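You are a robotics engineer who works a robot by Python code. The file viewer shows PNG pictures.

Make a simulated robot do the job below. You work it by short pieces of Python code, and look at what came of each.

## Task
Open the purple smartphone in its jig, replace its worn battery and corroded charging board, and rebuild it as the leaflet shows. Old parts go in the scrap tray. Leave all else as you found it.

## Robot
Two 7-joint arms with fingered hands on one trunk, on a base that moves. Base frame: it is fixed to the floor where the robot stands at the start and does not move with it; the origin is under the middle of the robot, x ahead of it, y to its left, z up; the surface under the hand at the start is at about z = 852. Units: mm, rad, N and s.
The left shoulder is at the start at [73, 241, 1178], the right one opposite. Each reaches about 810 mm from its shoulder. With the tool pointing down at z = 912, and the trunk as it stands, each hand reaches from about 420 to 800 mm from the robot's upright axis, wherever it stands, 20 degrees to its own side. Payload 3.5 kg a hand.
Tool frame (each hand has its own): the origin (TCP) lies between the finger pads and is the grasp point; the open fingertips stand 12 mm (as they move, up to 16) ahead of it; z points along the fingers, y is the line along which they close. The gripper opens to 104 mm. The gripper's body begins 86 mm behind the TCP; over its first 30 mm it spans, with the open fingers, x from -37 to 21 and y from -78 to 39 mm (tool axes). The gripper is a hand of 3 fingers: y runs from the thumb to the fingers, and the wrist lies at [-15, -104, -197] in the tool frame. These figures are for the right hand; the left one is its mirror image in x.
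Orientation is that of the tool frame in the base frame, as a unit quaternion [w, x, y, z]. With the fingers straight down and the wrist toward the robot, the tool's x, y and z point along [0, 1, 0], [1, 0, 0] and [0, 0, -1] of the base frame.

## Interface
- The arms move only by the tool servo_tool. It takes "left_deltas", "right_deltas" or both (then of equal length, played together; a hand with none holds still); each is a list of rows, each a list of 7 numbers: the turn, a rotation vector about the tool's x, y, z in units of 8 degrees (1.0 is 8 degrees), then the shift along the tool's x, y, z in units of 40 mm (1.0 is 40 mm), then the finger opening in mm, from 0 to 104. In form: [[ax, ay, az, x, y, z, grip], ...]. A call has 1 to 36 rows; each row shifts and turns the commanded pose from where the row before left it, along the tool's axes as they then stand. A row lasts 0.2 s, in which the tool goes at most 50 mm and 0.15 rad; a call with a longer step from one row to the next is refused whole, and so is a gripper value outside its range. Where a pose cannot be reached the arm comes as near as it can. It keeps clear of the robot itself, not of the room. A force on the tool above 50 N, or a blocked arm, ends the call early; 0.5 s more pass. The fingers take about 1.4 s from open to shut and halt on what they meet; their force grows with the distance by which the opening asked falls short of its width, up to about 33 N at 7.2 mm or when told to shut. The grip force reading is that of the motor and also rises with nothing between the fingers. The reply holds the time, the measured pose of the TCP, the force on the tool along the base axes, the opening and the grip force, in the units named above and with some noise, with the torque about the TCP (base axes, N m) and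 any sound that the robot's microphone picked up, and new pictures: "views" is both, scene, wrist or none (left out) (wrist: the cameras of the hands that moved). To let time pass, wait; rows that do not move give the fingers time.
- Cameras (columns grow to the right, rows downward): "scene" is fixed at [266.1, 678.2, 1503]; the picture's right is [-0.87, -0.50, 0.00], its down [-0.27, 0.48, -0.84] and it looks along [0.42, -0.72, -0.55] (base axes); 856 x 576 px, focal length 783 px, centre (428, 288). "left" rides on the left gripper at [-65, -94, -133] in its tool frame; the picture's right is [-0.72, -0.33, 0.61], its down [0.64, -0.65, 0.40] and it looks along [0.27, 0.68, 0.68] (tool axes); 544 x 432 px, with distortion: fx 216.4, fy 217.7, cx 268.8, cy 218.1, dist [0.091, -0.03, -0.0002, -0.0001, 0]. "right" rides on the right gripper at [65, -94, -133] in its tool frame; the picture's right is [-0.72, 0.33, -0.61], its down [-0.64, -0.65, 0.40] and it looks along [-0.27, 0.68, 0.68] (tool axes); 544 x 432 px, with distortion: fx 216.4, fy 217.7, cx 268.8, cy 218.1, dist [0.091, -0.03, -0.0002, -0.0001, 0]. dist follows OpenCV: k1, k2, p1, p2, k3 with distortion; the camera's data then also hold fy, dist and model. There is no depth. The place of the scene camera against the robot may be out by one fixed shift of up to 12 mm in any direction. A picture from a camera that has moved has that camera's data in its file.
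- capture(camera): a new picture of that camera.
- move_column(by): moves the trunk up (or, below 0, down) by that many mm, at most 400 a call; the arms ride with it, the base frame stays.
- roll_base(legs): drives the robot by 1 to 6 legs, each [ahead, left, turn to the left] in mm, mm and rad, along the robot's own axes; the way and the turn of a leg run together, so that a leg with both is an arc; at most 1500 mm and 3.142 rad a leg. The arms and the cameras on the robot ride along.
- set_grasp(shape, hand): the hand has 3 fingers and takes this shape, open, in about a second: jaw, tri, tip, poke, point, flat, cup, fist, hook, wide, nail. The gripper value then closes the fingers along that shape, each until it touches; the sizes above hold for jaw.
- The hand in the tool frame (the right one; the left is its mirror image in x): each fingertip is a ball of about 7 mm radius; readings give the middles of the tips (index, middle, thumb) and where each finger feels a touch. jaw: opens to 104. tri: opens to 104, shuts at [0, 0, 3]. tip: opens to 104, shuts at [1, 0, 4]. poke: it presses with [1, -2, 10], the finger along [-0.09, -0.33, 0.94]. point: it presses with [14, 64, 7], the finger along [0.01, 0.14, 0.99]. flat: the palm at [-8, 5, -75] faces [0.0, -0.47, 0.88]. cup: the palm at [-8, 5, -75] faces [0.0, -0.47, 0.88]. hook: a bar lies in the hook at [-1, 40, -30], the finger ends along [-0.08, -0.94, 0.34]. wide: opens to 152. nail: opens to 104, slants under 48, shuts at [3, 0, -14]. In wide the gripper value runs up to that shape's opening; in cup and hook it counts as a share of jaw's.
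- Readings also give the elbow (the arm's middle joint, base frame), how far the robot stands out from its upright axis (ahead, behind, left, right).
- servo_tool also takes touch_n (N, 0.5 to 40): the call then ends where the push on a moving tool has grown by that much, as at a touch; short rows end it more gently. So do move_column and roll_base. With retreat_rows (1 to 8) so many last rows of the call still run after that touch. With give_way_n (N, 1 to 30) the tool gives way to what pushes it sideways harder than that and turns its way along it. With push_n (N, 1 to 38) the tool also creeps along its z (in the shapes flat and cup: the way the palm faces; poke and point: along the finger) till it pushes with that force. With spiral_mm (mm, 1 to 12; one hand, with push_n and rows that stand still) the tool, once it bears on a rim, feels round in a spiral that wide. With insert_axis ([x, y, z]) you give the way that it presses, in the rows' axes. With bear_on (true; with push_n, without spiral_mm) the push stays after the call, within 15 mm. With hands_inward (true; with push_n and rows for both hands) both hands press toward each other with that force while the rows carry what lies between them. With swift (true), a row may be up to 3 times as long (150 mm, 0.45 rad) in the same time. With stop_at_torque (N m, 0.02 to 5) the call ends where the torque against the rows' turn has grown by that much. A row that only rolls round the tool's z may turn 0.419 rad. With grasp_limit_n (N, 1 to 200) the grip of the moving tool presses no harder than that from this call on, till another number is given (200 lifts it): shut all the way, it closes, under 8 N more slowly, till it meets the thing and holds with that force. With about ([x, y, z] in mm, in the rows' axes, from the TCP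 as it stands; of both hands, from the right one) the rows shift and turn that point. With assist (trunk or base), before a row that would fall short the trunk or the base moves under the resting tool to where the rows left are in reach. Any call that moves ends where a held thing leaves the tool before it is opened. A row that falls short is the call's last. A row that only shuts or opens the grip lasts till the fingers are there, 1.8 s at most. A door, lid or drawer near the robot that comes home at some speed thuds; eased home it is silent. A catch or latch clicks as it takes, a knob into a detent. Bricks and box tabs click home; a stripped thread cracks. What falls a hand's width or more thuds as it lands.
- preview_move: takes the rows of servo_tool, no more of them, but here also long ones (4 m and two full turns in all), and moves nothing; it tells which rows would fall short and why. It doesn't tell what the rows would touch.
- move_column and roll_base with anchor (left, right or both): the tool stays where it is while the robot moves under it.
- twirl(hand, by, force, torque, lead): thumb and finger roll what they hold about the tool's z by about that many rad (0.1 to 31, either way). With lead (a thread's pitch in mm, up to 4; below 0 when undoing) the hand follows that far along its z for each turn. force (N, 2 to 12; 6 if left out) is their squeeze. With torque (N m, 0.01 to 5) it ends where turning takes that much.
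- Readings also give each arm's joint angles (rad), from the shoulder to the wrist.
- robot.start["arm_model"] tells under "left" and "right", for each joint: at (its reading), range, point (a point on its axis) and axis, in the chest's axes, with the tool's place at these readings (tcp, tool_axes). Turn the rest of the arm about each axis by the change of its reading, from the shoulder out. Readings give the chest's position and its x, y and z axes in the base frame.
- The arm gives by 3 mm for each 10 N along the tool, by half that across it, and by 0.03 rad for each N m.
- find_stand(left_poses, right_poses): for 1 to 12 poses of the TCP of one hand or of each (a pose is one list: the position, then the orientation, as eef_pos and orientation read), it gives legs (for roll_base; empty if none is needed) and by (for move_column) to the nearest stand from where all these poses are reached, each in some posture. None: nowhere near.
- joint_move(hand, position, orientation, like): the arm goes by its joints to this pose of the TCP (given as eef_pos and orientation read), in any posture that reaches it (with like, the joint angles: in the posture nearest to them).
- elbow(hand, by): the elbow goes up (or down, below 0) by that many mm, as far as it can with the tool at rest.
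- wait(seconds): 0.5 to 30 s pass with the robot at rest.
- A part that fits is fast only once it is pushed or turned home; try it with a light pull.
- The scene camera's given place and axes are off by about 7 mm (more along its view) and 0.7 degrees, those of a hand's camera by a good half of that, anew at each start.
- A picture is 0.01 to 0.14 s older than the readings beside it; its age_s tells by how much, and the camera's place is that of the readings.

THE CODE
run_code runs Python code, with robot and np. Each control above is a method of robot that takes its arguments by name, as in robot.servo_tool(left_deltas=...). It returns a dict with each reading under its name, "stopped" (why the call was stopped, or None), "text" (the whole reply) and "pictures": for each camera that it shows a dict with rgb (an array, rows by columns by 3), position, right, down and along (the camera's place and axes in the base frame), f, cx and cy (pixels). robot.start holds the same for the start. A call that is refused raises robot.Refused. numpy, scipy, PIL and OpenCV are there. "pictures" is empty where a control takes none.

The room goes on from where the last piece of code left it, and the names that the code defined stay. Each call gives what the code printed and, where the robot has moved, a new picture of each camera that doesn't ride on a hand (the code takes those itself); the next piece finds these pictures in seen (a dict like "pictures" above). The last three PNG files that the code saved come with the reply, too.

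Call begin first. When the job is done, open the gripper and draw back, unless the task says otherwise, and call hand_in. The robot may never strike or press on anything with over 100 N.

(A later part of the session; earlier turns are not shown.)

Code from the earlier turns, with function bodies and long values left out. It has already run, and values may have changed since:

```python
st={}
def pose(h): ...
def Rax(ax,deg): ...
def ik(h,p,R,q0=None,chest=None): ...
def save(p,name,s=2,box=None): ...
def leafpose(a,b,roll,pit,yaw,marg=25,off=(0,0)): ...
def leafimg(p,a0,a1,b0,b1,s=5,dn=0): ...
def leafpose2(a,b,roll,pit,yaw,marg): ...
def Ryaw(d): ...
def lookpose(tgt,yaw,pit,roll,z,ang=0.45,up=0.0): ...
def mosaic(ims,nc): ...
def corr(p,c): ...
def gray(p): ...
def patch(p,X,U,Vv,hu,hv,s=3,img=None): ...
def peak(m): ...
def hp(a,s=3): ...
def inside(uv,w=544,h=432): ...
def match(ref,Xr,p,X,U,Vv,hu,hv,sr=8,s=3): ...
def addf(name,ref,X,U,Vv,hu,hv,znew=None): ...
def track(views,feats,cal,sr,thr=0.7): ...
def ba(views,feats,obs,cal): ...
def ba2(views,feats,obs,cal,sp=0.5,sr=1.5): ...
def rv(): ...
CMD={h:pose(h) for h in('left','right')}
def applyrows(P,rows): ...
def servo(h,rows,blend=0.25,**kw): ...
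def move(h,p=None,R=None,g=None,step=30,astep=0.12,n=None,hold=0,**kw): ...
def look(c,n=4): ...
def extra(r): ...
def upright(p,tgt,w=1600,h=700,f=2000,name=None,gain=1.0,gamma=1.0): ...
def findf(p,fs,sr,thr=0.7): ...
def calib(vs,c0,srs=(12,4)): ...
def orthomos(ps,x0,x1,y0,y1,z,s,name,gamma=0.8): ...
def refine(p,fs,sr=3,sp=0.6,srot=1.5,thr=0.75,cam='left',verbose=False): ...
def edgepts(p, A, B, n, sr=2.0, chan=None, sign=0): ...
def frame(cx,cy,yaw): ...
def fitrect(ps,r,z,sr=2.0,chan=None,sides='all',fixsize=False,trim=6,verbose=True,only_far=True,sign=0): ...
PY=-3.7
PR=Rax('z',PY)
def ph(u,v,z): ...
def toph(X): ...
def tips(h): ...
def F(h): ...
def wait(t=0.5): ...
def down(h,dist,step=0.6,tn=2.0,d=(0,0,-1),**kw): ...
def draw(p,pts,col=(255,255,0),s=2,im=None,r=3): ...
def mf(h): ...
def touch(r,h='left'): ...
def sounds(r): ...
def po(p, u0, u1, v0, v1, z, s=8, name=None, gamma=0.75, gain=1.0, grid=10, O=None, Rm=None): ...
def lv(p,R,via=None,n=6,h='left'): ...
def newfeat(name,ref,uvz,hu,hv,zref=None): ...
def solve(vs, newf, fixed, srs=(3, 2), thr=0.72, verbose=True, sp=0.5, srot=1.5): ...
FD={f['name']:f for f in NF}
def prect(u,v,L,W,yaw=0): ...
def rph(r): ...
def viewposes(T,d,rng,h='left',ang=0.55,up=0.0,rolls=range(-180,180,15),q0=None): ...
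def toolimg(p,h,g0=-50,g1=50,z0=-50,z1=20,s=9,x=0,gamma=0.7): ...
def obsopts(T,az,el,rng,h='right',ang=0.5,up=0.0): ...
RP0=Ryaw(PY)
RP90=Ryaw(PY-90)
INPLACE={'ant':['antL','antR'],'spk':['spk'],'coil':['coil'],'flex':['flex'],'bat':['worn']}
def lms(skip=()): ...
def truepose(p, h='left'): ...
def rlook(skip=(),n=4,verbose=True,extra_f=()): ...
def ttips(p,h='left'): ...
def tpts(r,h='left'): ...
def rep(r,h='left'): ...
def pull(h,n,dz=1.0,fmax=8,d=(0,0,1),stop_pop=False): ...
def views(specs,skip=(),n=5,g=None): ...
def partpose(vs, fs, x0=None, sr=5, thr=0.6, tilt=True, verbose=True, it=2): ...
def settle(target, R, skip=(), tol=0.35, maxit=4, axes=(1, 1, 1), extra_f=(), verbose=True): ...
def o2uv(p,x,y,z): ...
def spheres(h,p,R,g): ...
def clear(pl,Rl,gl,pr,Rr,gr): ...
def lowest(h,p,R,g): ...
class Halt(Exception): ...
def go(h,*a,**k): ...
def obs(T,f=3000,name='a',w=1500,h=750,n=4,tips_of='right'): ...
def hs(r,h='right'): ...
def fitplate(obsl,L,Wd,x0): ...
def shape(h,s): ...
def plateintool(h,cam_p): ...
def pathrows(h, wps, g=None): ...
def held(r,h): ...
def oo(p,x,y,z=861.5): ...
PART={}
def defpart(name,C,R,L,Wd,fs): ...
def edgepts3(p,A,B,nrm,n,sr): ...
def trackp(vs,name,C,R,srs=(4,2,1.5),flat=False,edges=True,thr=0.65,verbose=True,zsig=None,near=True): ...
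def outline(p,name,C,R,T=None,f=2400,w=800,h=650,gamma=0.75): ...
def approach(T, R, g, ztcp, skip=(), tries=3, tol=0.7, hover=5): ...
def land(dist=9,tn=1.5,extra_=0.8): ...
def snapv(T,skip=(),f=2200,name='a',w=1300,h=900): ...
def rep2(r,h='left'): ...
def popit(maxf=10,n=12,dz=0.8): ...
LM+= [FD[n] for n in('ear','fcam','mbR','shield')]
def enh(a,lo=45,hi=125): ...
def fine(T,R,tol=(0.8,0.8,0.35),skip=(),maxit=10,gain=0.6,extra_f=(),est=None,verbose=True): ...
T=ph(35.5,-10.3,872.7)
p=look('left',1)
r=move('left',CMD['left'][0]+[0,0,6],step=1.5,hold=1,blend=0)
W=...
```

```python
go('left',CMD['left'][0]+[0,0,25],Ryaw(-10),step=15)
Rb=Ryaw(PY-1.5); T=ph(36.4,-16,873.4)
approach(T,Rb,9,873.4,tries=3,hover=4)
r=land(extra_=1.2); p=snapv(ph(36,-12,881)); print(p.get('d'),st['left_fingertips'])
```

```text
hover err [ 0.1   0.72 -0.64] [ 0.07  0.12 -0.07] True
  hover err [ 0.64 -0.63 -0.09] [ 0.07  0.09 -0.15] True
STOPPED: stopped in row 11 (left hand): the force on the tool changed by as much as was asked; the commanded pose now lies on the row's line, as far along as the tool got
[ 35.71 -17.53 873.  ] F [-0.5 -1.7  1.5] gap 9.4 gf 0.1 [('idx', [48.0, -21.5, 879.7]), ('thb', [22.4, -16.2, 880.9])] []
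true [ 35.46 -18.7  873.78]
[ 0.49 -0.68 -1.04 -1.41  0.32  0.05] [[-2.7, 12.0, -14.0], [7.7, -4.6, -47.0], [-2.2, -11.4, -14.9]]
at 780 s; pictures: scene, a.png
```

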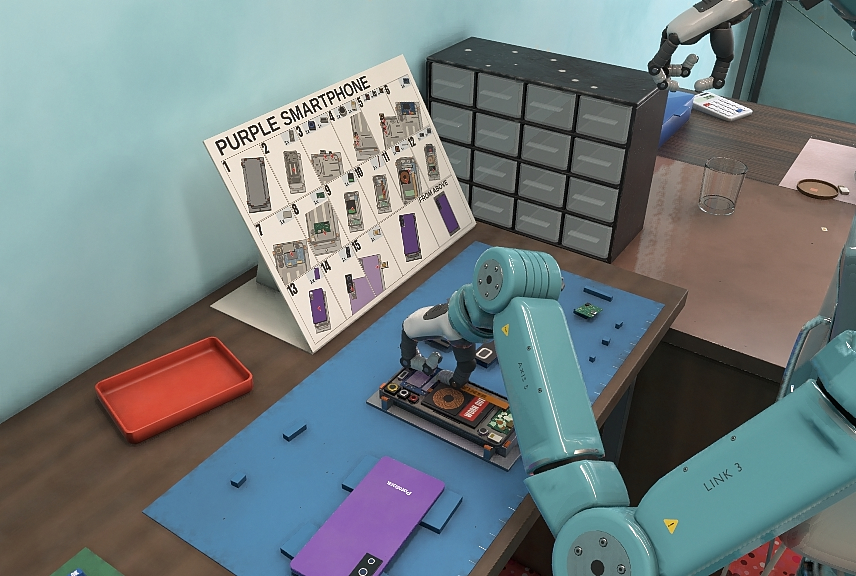

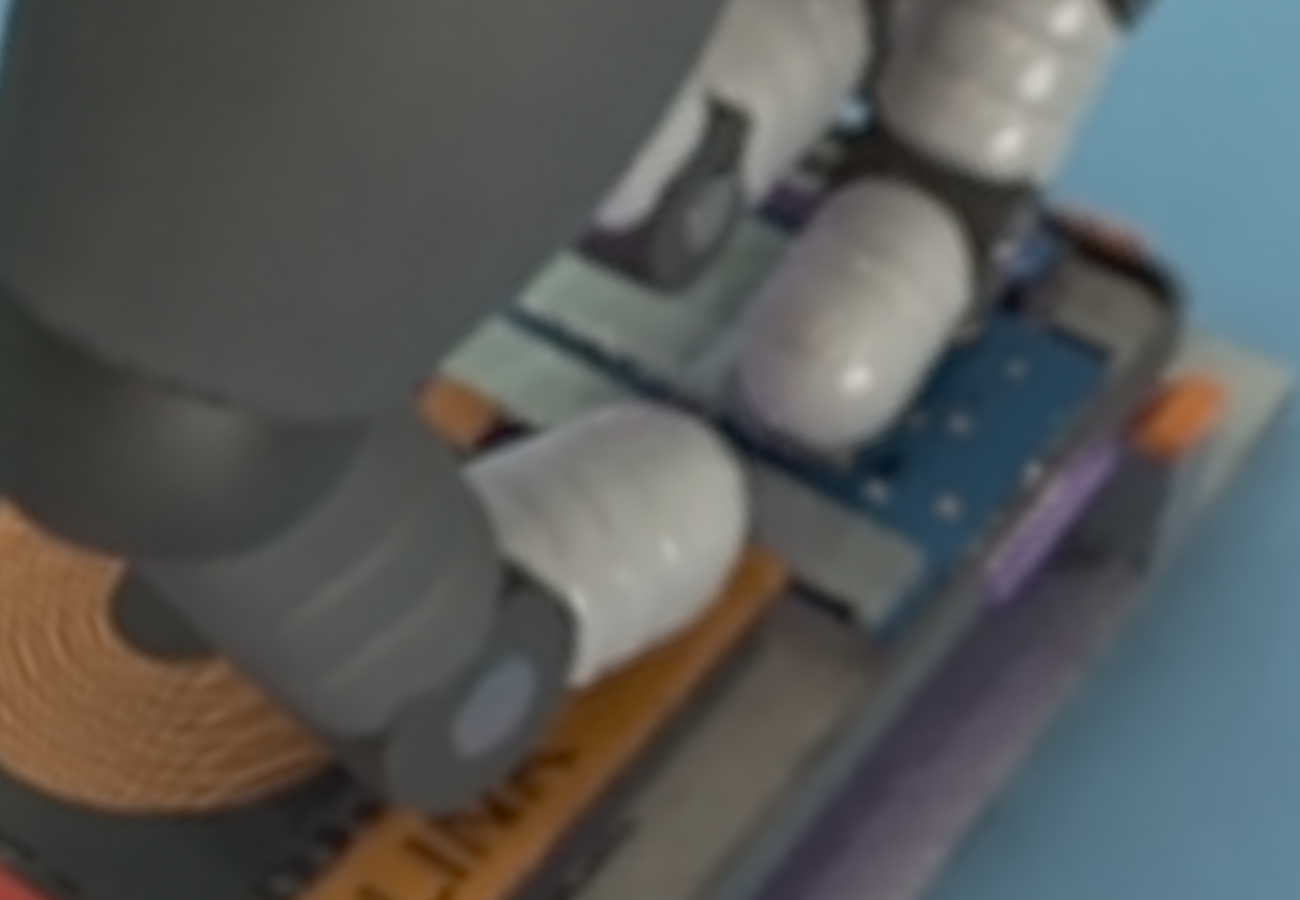

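```python
r=move('left',g=0,hold=4,grasp_limit_n=4,blend=0); rep2(r); print(st['left_fingertips'])
r=move('left',CMD['left'][0]+[0,0,4],step=1.3,hold=2,blend=0); rep2(r); print(st['left_fingertips'])
p=look('left',2); upright(p,ph(36,-12,883),w=1300,h=900,f=2200,name='a',gamma=0.7);
```

```text
t 781.5 [ 36.77 -15.46 872.1 ] F [ 0.5 -1.4  2.2] gap 2.9 gf 4.0 [('idx', [-0.4, 2.8, -8.1]), ('thb', [0.1, -7.8, -7.9])] []
[[-4.4, 7.1, -14.8], [8.0, -3.4, -54.3], [-2.6, -10.5, -14.5]]
t 782.8 [ 38.28 -13.96 875.2 ] F [-0.2 -0.3  0.2] gap 2.5 gf 3.1 [('idx', [1.4, 1.9, -7.5]), ('thb', [0.6, -5.5, -8.1])] []
[[-4.2, 6.8, -12.7], [8.0, -3.4, -54.3], [-2.6, -10.5, -14.5]]
at 783 s; pictures: scene, a.png
```

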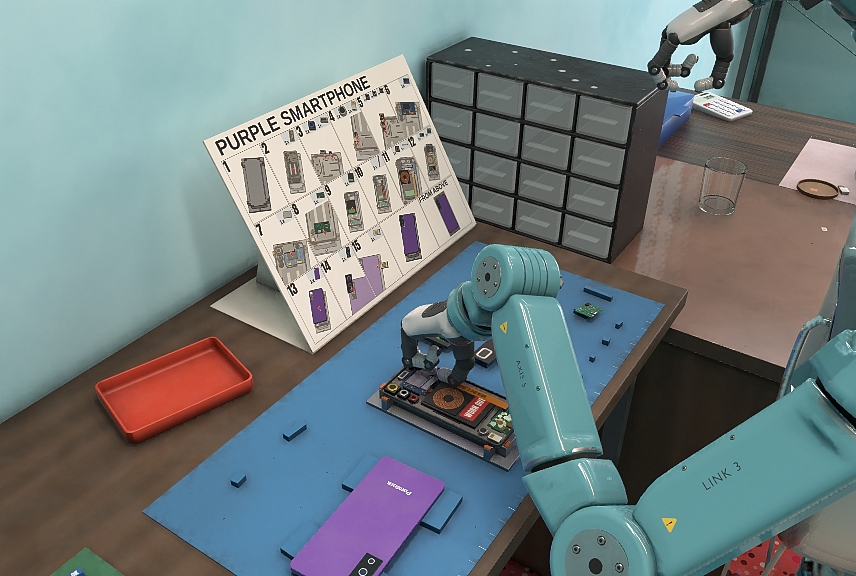

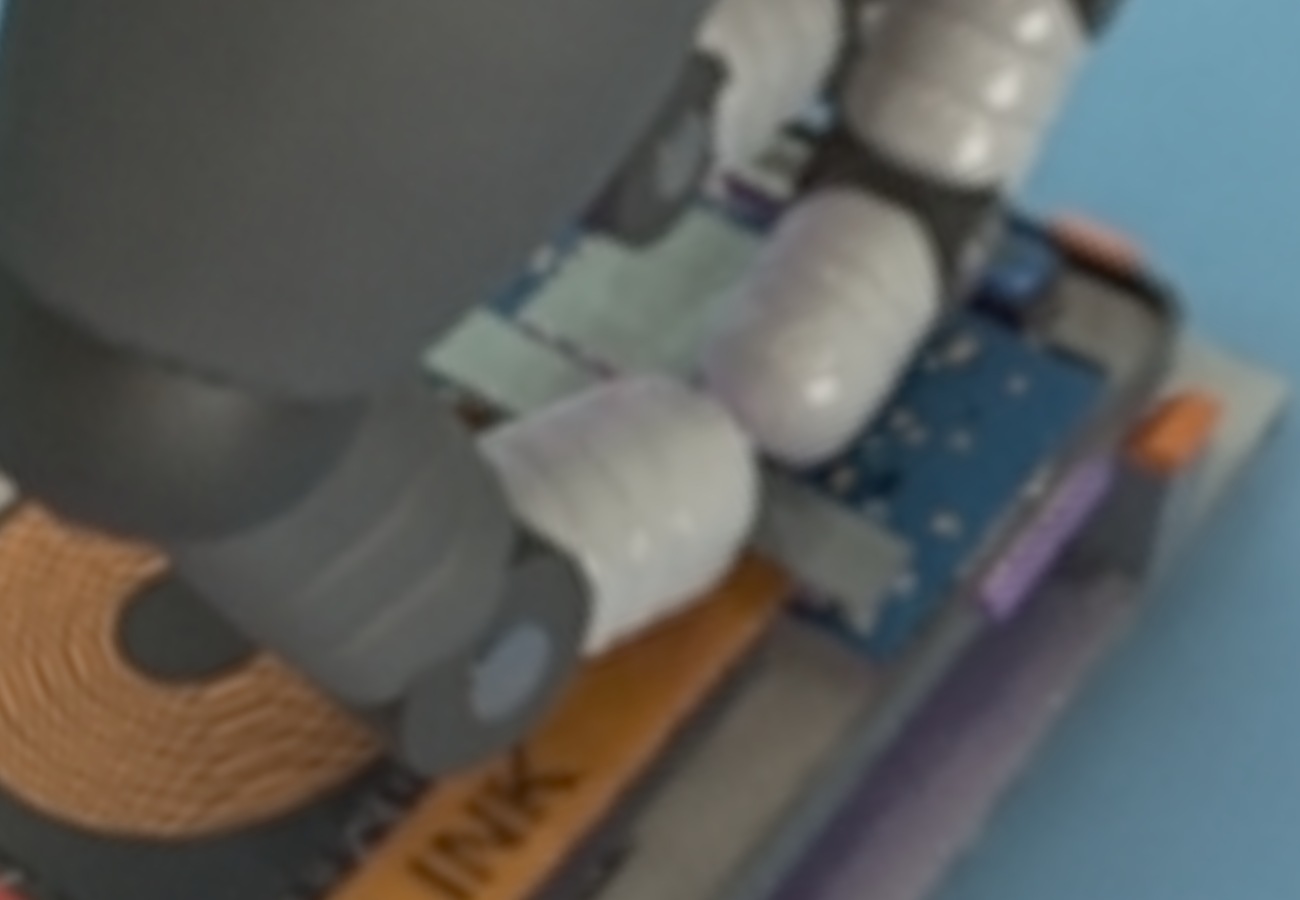

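```python
b=CMD['left'][0].copy()
r=servo('left',pathrows('left',[([b[0],b[1],881],None,3),([725,88,879],Ryaw(-4),10),([725,88,851],None,6)]),blend=0); rep2(r)
if held(r,'left'):
    r=down('left',8,step=0.7,tn=1.3,blend=0); rep2(r); print(pose('left')[0])
p=look('left',2); upright(p,[725,88,856],w=1300,h=900,f=2200,name='a',gamma=0.7);
```

```text
t 786.9 [143.37  32.92 851.1 ] F [-0.1  0.5  0.3] gap 2.5 gf 2.9 [('idx', [1.3, 2.3, -8.3]), ('thb', [1.0, -5.8, -7.4])] []
STOPPED: stopped in row 9 (left hand): the force on the tool changed by as much as was asked; the commanded pose now lies on the row's line, as far along as the tool got
t 789.3 [142.01  32.33 846.6 ] F [-0.6 -0.2  0.2] gap 2.9 gf 3.0 [('idx', [1.3, 2.2, -8.6]), ('thb', [0.8, -5.0, -7.8])] []
[723.9  87.3 846.6]
at 789 s; pictures: scene, a.png
```

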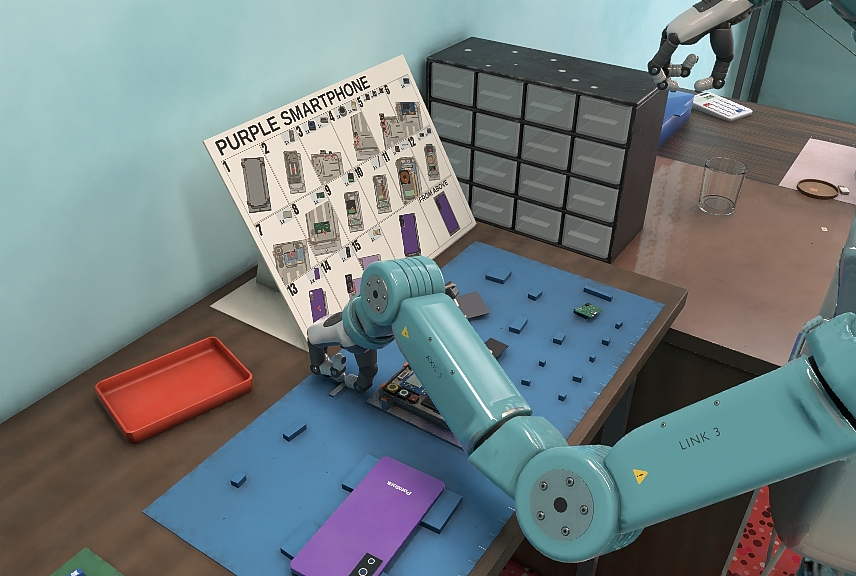

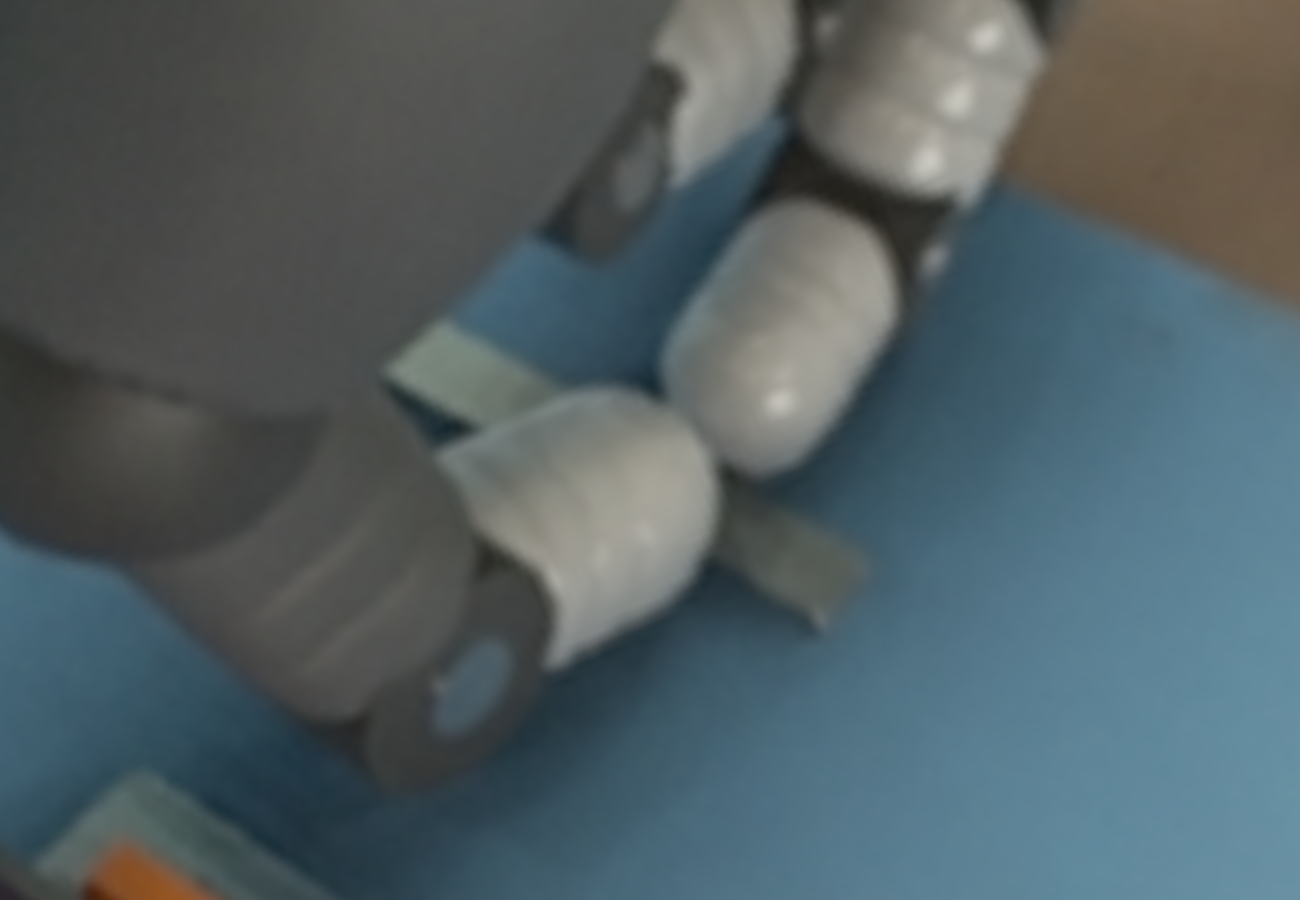

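```python
r=move('left',g=10,hold=3,blend=0); rep2(r); go('left',CMD['left'][0]+[0,0,55],step=8)
Tp=np.array([722,90,855.4])
W=views([(Tp,-10,0,0,900,.5,0),(Tp,-40,25,0,900,.35,0)],g=20)
BRK=trackp(W,'brk',Tp,Rax('z',-4)); ims=[outline(w,'brk',*BRK,f=2400,h=400) for w in W]
IV3=views([(ph(30,-10,880),0,0,0,903,.66,-.25),(ph(30,-10,880),-70,0,0,903,.6,-.2),(ph(30,-10,880),-10,30,0,903,.35,0)],n=6)
save(np.vstack([np.hstack(ims)[:,:1584],np.hstack([po(w,15,60,-42,30,880.5,11) for w in IV3[:2]]),upright(IV3[2],ph(36,-10,880),w=1584,h=500,f=3500,gamma=0.7)['rgb']]),'a',1)
```

```text
t 790.8 [142.    32.43 846.5 ] F [ 0.2 -0.1  0.3] gap 10.7 gf 0.1 [] []
brk C [722.87  90.55 855.72] rel seat [104.27  46.01 -25.58] rot [ 0.88 -1.31 -0.45] nf 1 [0.82] ne 52 med 0.16
at 807 s; pictures: scene, a.png
```

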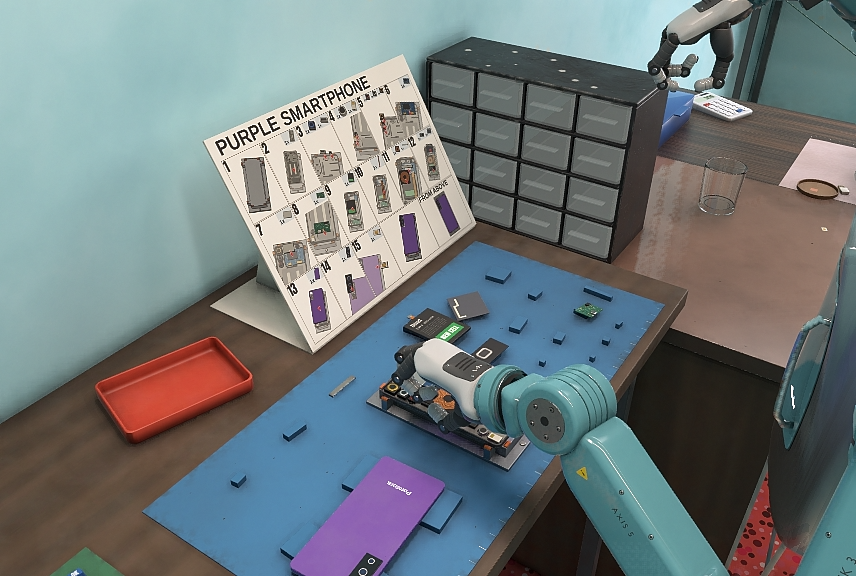

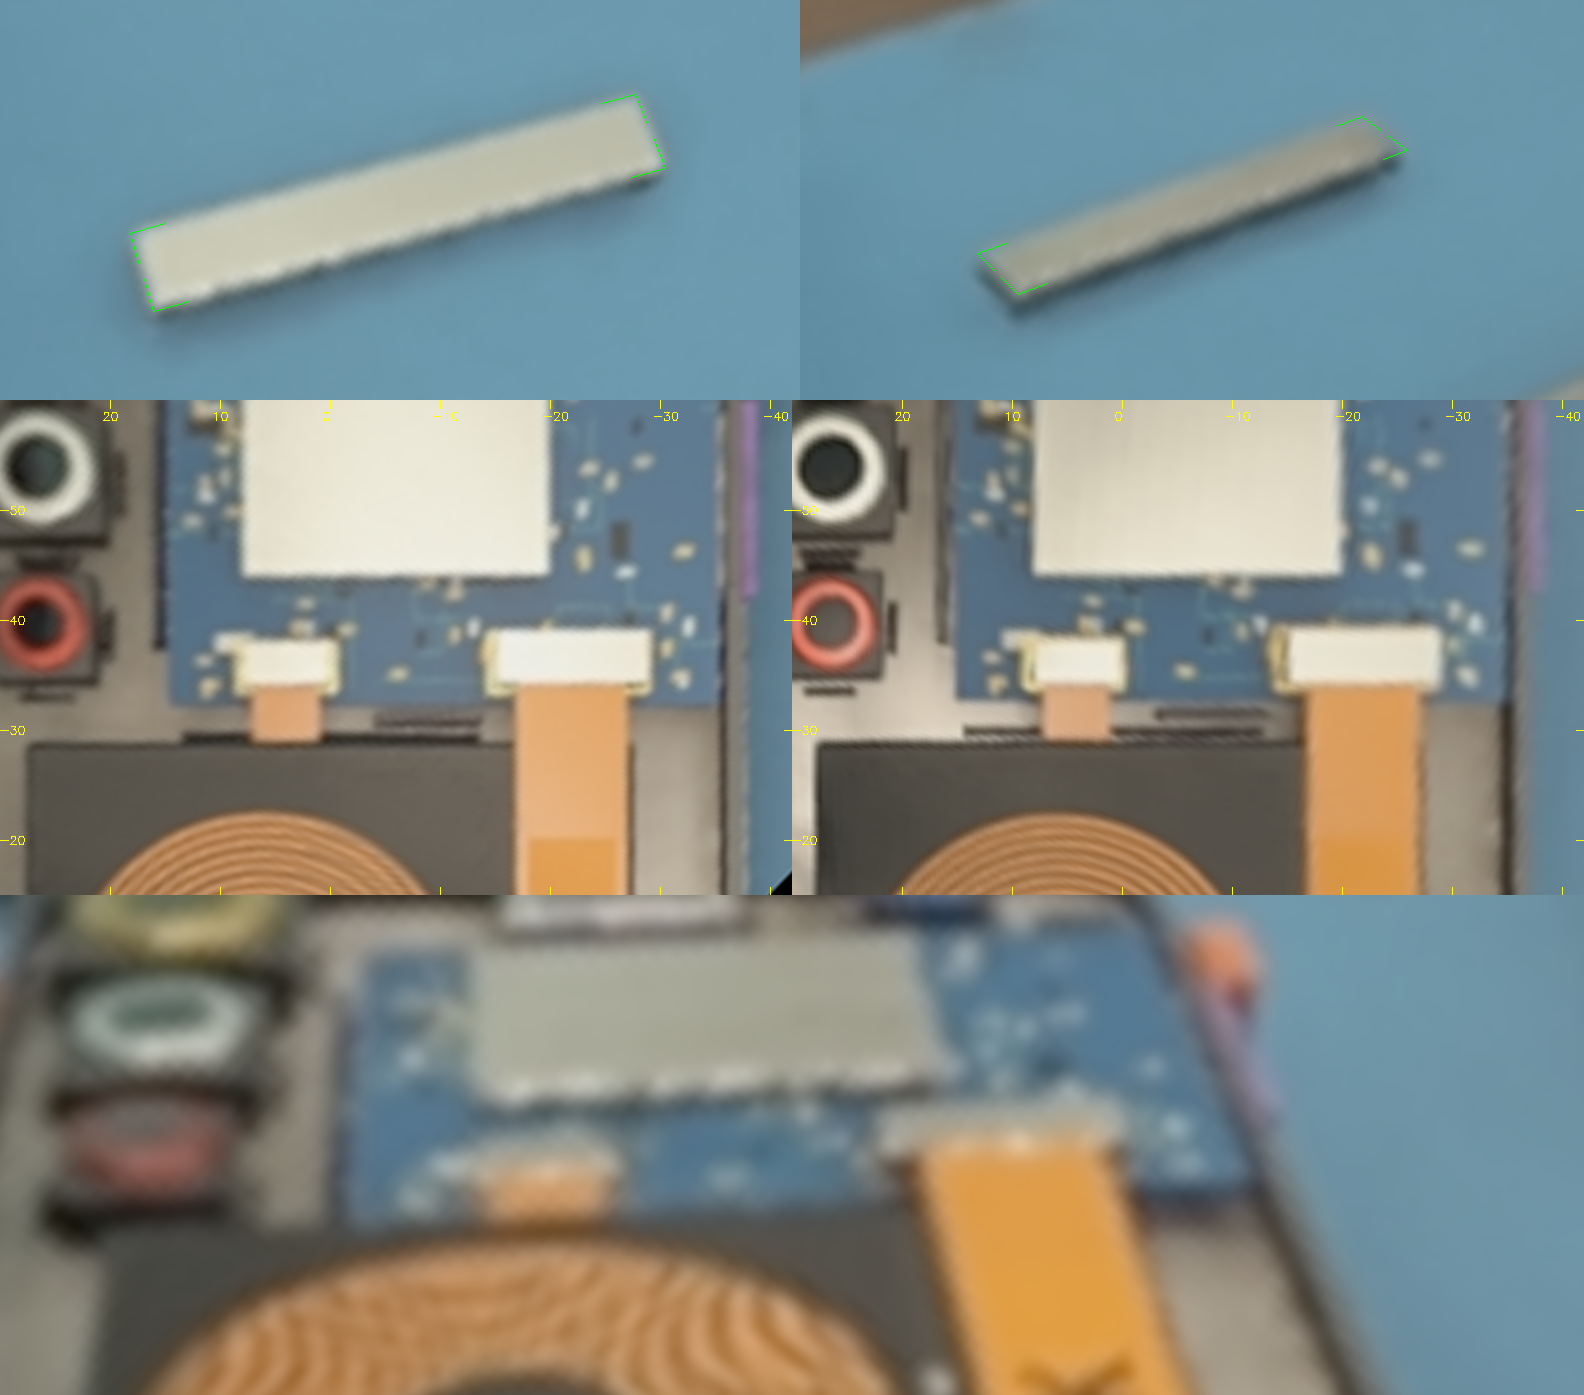

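```python
NF3=[newfeat('flexF',IV3[0],(35,-22,880.7),6,8.5,880.5),newfeat('batT',IV3[0],(34,4,880.2),5.5,5.5,880.5),newfeat('mbC',IV3[0],(38.5,-7,878.5),4,5,880.5)]
AV3=solve(IV3,NF3,lms(),srs=(2,)); FD.update({f['name']:f for f in NF3})
go('left',CMD['left'][0]+[0,0,25],Ryaw(-10),step=15)
T=ph(4.0,-3.5,872.9)
approach(T,RP0,42,872.9,tries=4,hover=4,tol=0.6)
r=land(extra_=1.2); p=snapv(ph(4,0,881)); print(p.get('d'),st['left_fingertips'])
```

```text
flexF [ 35.1  -22.08 880.28] 2 0.1
batT [ 34.24   4.02 879.43] 2 0.05
mbC [ 38.79  -7.   878.94] 2 0.08
fixed obs 36 max d [0.53 0.93 0.63 2.19 1.26 1.95]
  hover err [-0.45  2.53  2.19] [ 0.08 -0.15 -0.05] True
  hover err [ 0.35 -0.54  0.01] [ 0.12 -0.05 -0.15] True
STOPPED: stopped in row 11 (left hand): the force on the tool changed by as much as was asked; the commanded pose now lies on the row's line, as far along as the tool got
[  4.19  -2.74 872.8 ] F [ 0.8 -0.7  0.6] gap 42.5 gf 0.0 [('idx', [29.8, -7.0, 879.6])] []
true [  3.24  -2.96 873.11]
[ 0.32  0.45 -0.94 -0.58  0.22 -0.05] [[-0.7, 27.7, -14.2], [8.9, -2.9, -47.4], [-1.0, -28.8, -14.6]]
at 816 s; pictures: scene, a.png
```

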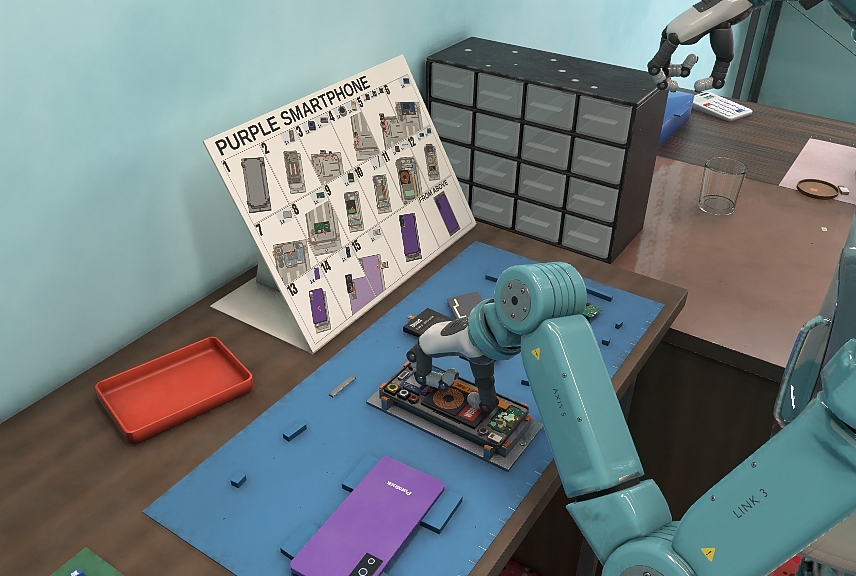

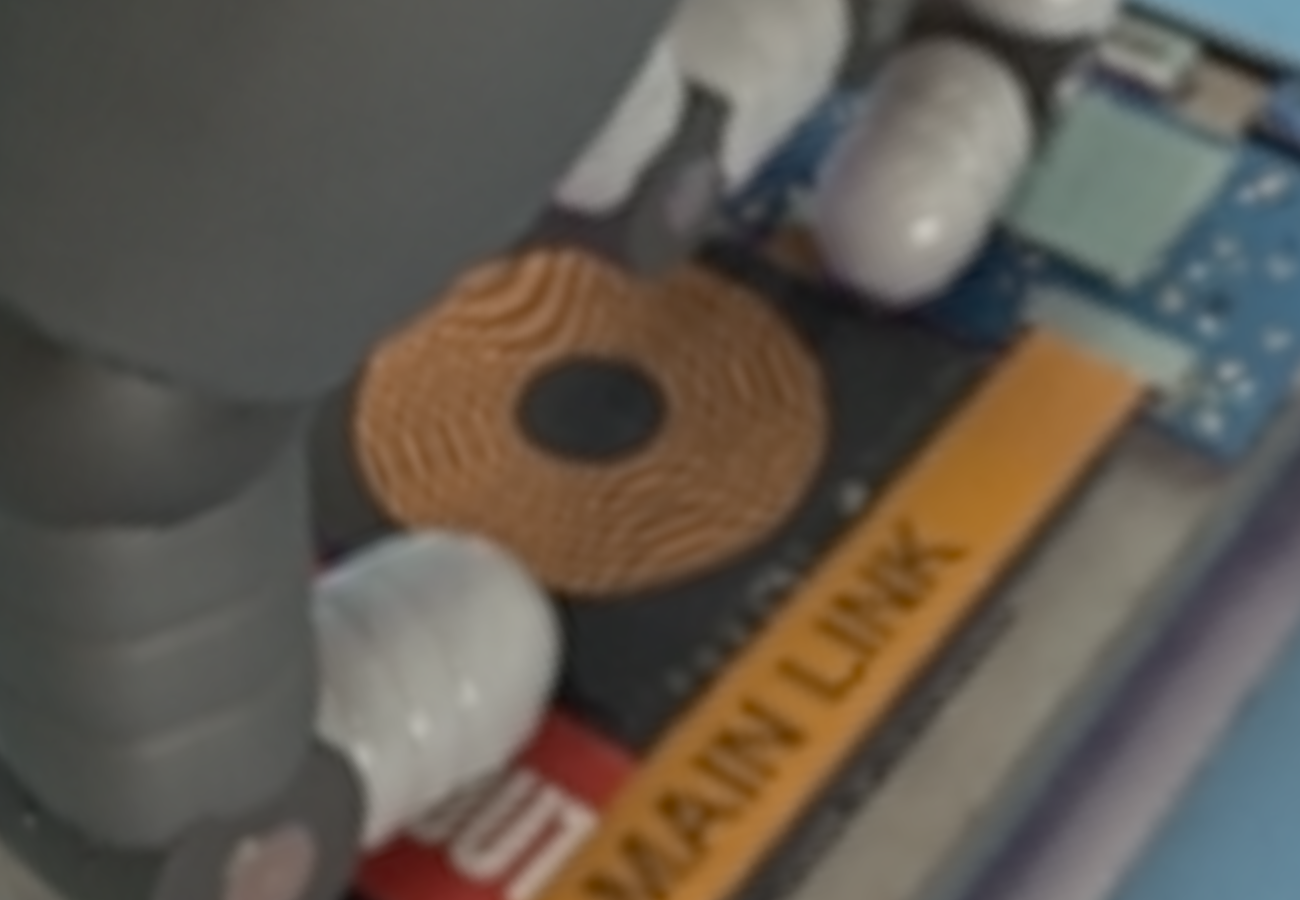

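```python
print(list(FD.keys())); print([f['name'] for f in LM])
p=snapv(ph(4,6,881),f=1800)
print(toph(ttips(p)[0]),toph(ttips(p)[2]))
```

```text
['ringY', 'ringW', 'ringR', 'motor', 'mic', 'antL', 'antR', 'coil', 'worn', 'flex', 'spk', 'clipFL', 'clipFR', 'clipLF', 'clipRF', 'clipLN', 'ear', 'fcam', 'mbL', 'mbR', 'shield', 'brk', 'oldA', 'oldB', 'usb', 'flexN', 'tab', 'flexF', 'batT', 'mbC']
['ringY', 'ringW', 'ringR', 'motor', 'mic', 'clipLF', 'clipRF', '13', '14', 'p13', 'p14', 'p7', 'p8', 'ear', 'fcam', 'mbR', 'shield']
true [  3.24  -2.96 873.11]
[ 30.96  -3.63 887.29] [-25.54  -3.96 887.74]
at 816 s; pictures: a.png
```

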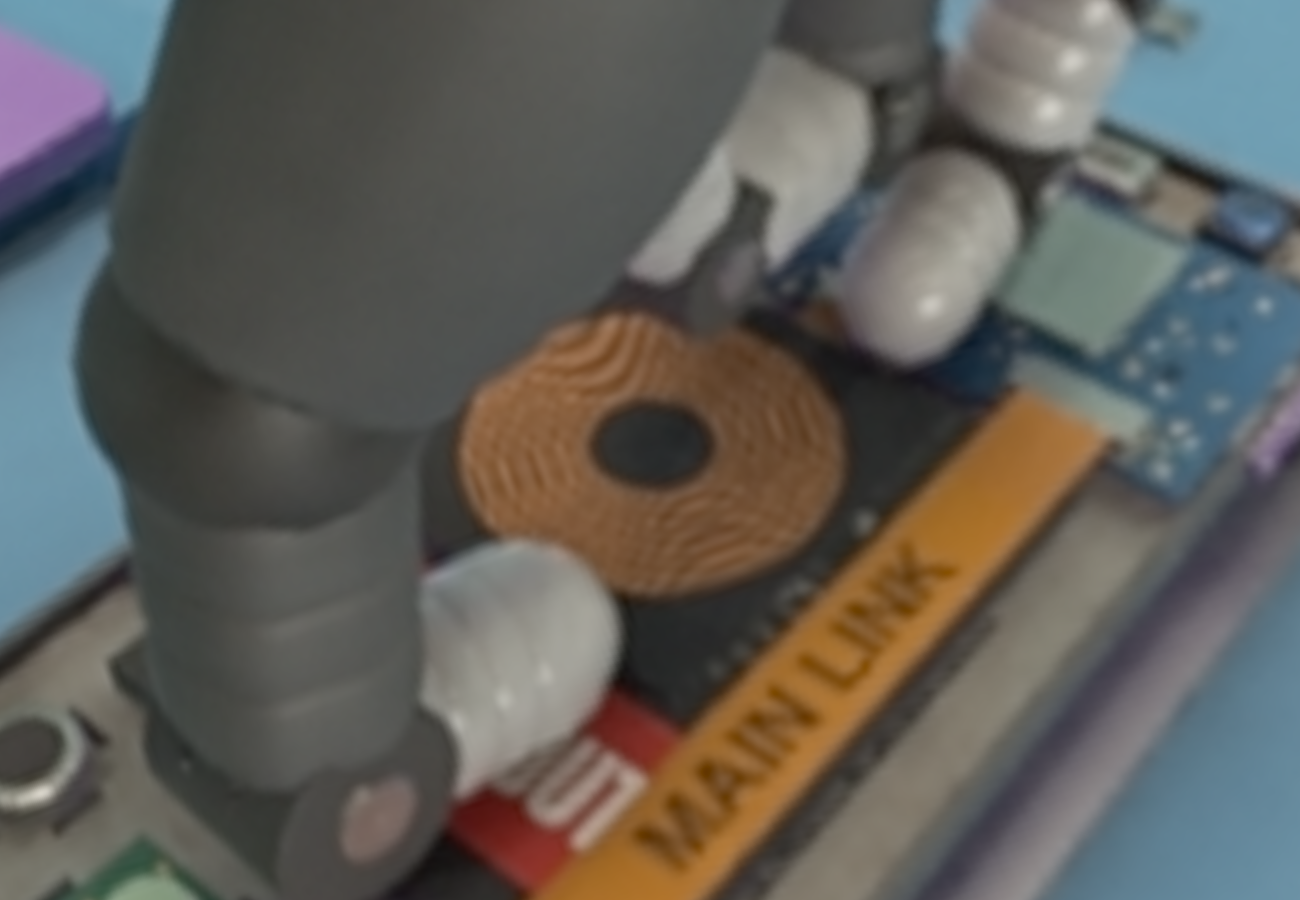

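```python
r=wait(0.5); rep(r)
r=move('left',g=0,hold=4,blend=0,grasp_limit_n=8); rep2(r); rep(r)
p=snapv(ph(4,6,881),f=1800,name='a')
```

```text
[  4.18  -2.64 872.3 ] F [ 1.5 -0.5  1.3] gap 41.6 gf 0.0 [('idx', [29.4, -6.0, 878.8])] []
t 818.6 [  3.67  -2.57 871.8 ] F [ 0.3 -0.2  2.3] gap 40.1 gf 7.7 [('idx', [1.4, 21.4, -8.1]), ('thb', [1.7, -21.6, -7.9])] []
[  3.67  -2.57 871.8 ] F [ 0.3 -0.2  2.3] gap 40.1 gf 7.7 [('idx', [25.1, -1.1, 879.9]), ('thb', [-17.9, -0.9, 879.7])] []
true [  2.65  -2.78 872.21]
at 819 s; pictures: scene, a.png
```

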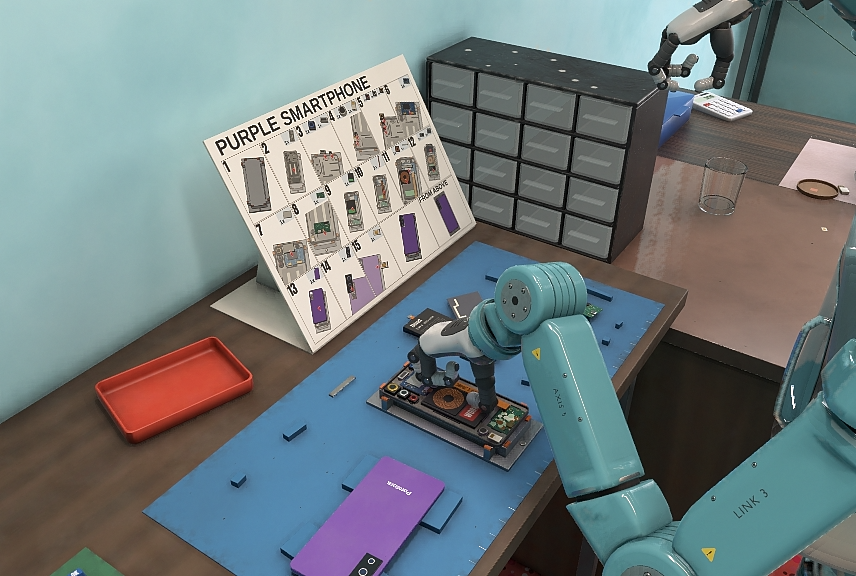

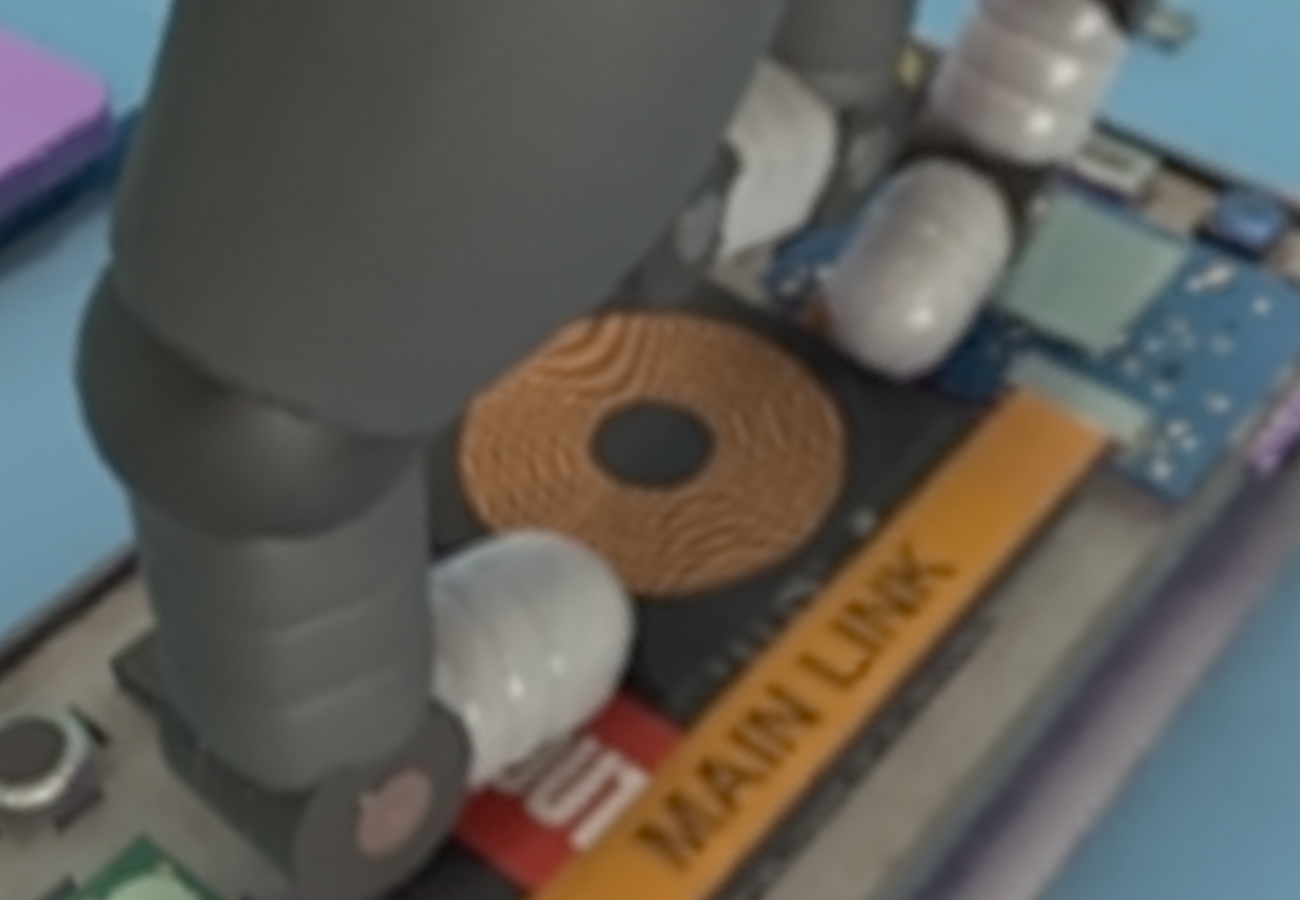

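```python
r,ok=popit(maxf=7,n=8,dz=0.8); print(ok)
p=snapv(ph(4,6,881),skip=('coil',),f=1800,name='a')
```

```text
t 819.3 [  3.24  -2.1  872.7 ] F [ 1.2 -1.9  0.7] gap 38.2 gf 6.9 [('idx', [2.8, 22.2, -7.8]), ('thb', [1.9, -23.1, -7.1])] []
t 820.0 [  3.34  -2.09 872.7 ] F [ 0.7 -1.   0.5] gap 38.2 gf 8.3 [('idx', [2.8, 21.3, -7.9]), ('thb', [2.3, -21.7, -6.6])] []
t 820.7 [  3.34  -2.09 872.9 ] F [ 0.6 -1.3 -1.5] gap 38.0 gf 8.1 [('idx', [3.6, 22.1, -8.1]), ('thb', [1.5, -21.3, -6.4])] []
t 821.4 [  4.39  -1.22 875.6 ] F [-0.2  0.2  0.3] gap 38.3 gf 8.1 [('idx', [3.2, 21.6, -7.8]), ('thb', [1.6, -22.1, -7.0])] ['heard: pop']
True
true [  3.87  -1.16 875.44]
at 821 s; pictures: scene, a.png
```

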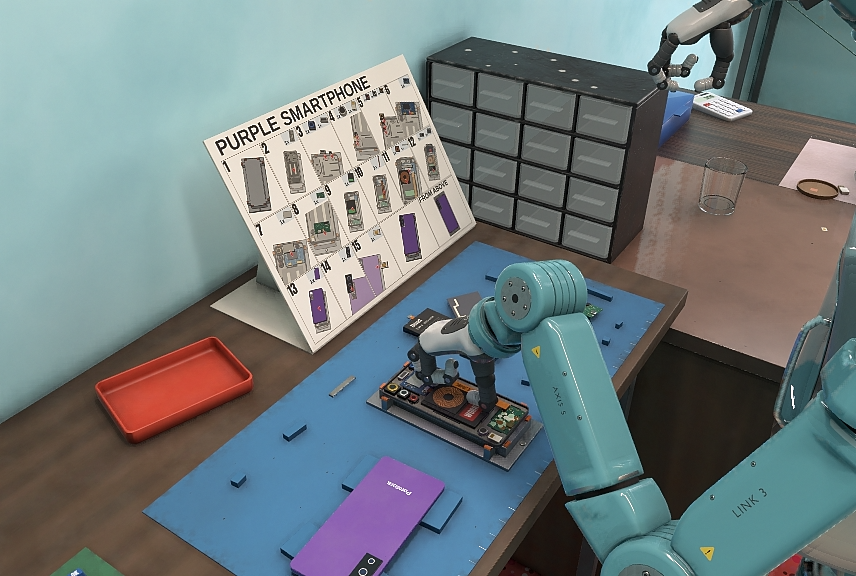

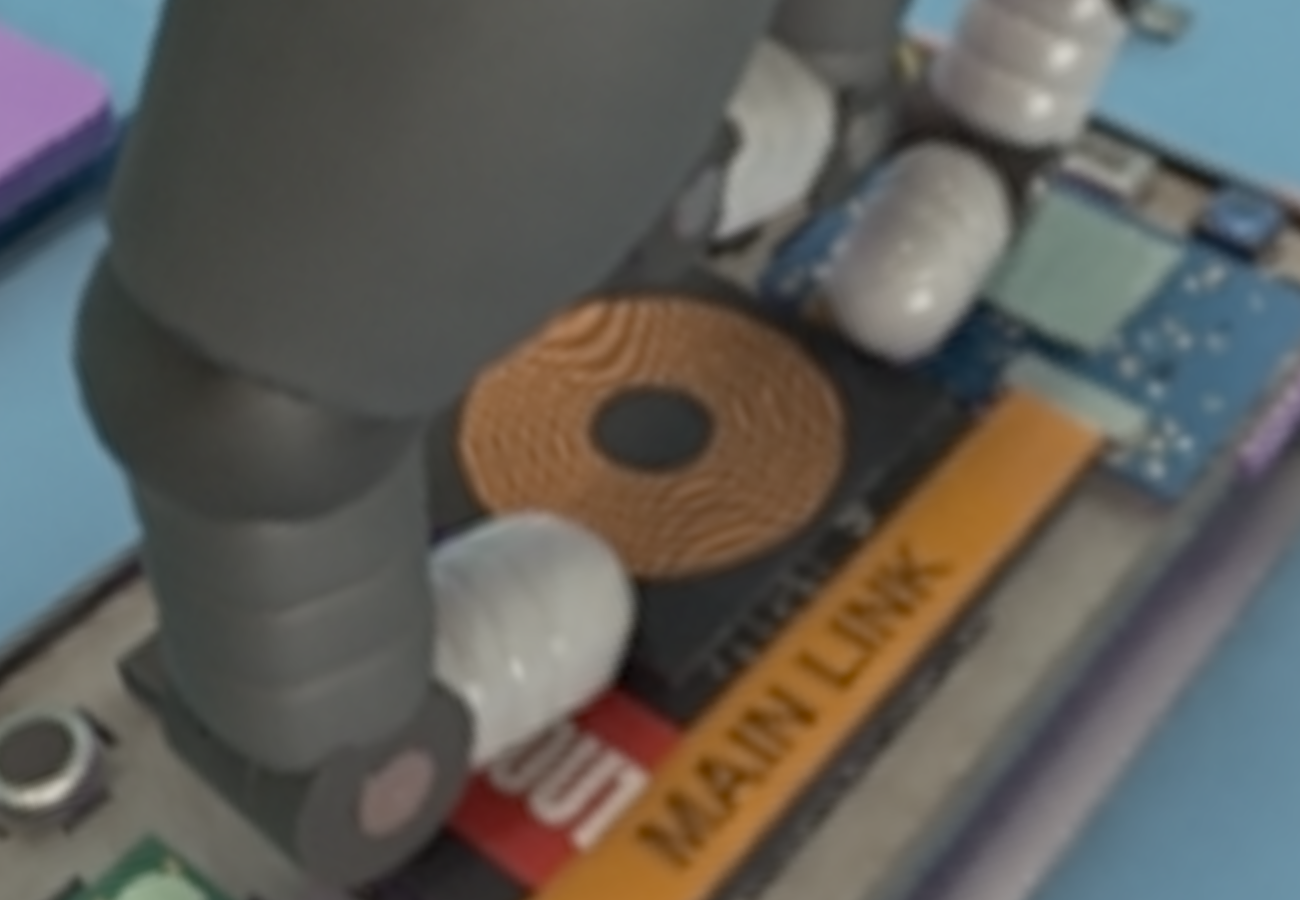

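```python
INPLACE.pop('coil',None)
p0=CMD['left'][0]
T=np.array([672,150,850.])
print(ik('left',T,RP0)[1])
rows=pathrows('left',[(p0+[0,0,12],None,3),([T[0],T[1],p0[2]+12],None,8),(T,None,5)])
r=servo('left',rows,blend=0); rep2(r)
if held(r,'left'):
    r=down('left',8,step=0.8,tn=1.5,blend=0); rep2(r)
p=look('left',3); upright(p,[672,157,853],w=1300,h=900,f=1800,name='a',gamma=0.7)
print(pose('left')[0])
```

```text
0.0041128266906527685
t 824.9 [ 83.87  93.11 851.5 ] F [-0.5  0.2 -0.8] gap 38.3 gf 8.3 [('idx', [3.2, 22.4, -7.8]), ('thb', [2.0, -21.8, -7.9])] []
STOPPED: stopped in row 10 (left hand): the force on the tool changed by as much as was asked; the commanded pose now lies on the row's line, as far along as the tool got
t 827.3 [ 83.47  92.98 846.4 ] F [ 0.4 -0.7  0.8] gap 38.4 gf 8.1 [('idx', [4.0, 22.0, -8.0]), ('thb', [1.8, -21.8, -6.1])] []
[669.4 151.6 846.4]
at 827 s; pictures: scene, a.png
```

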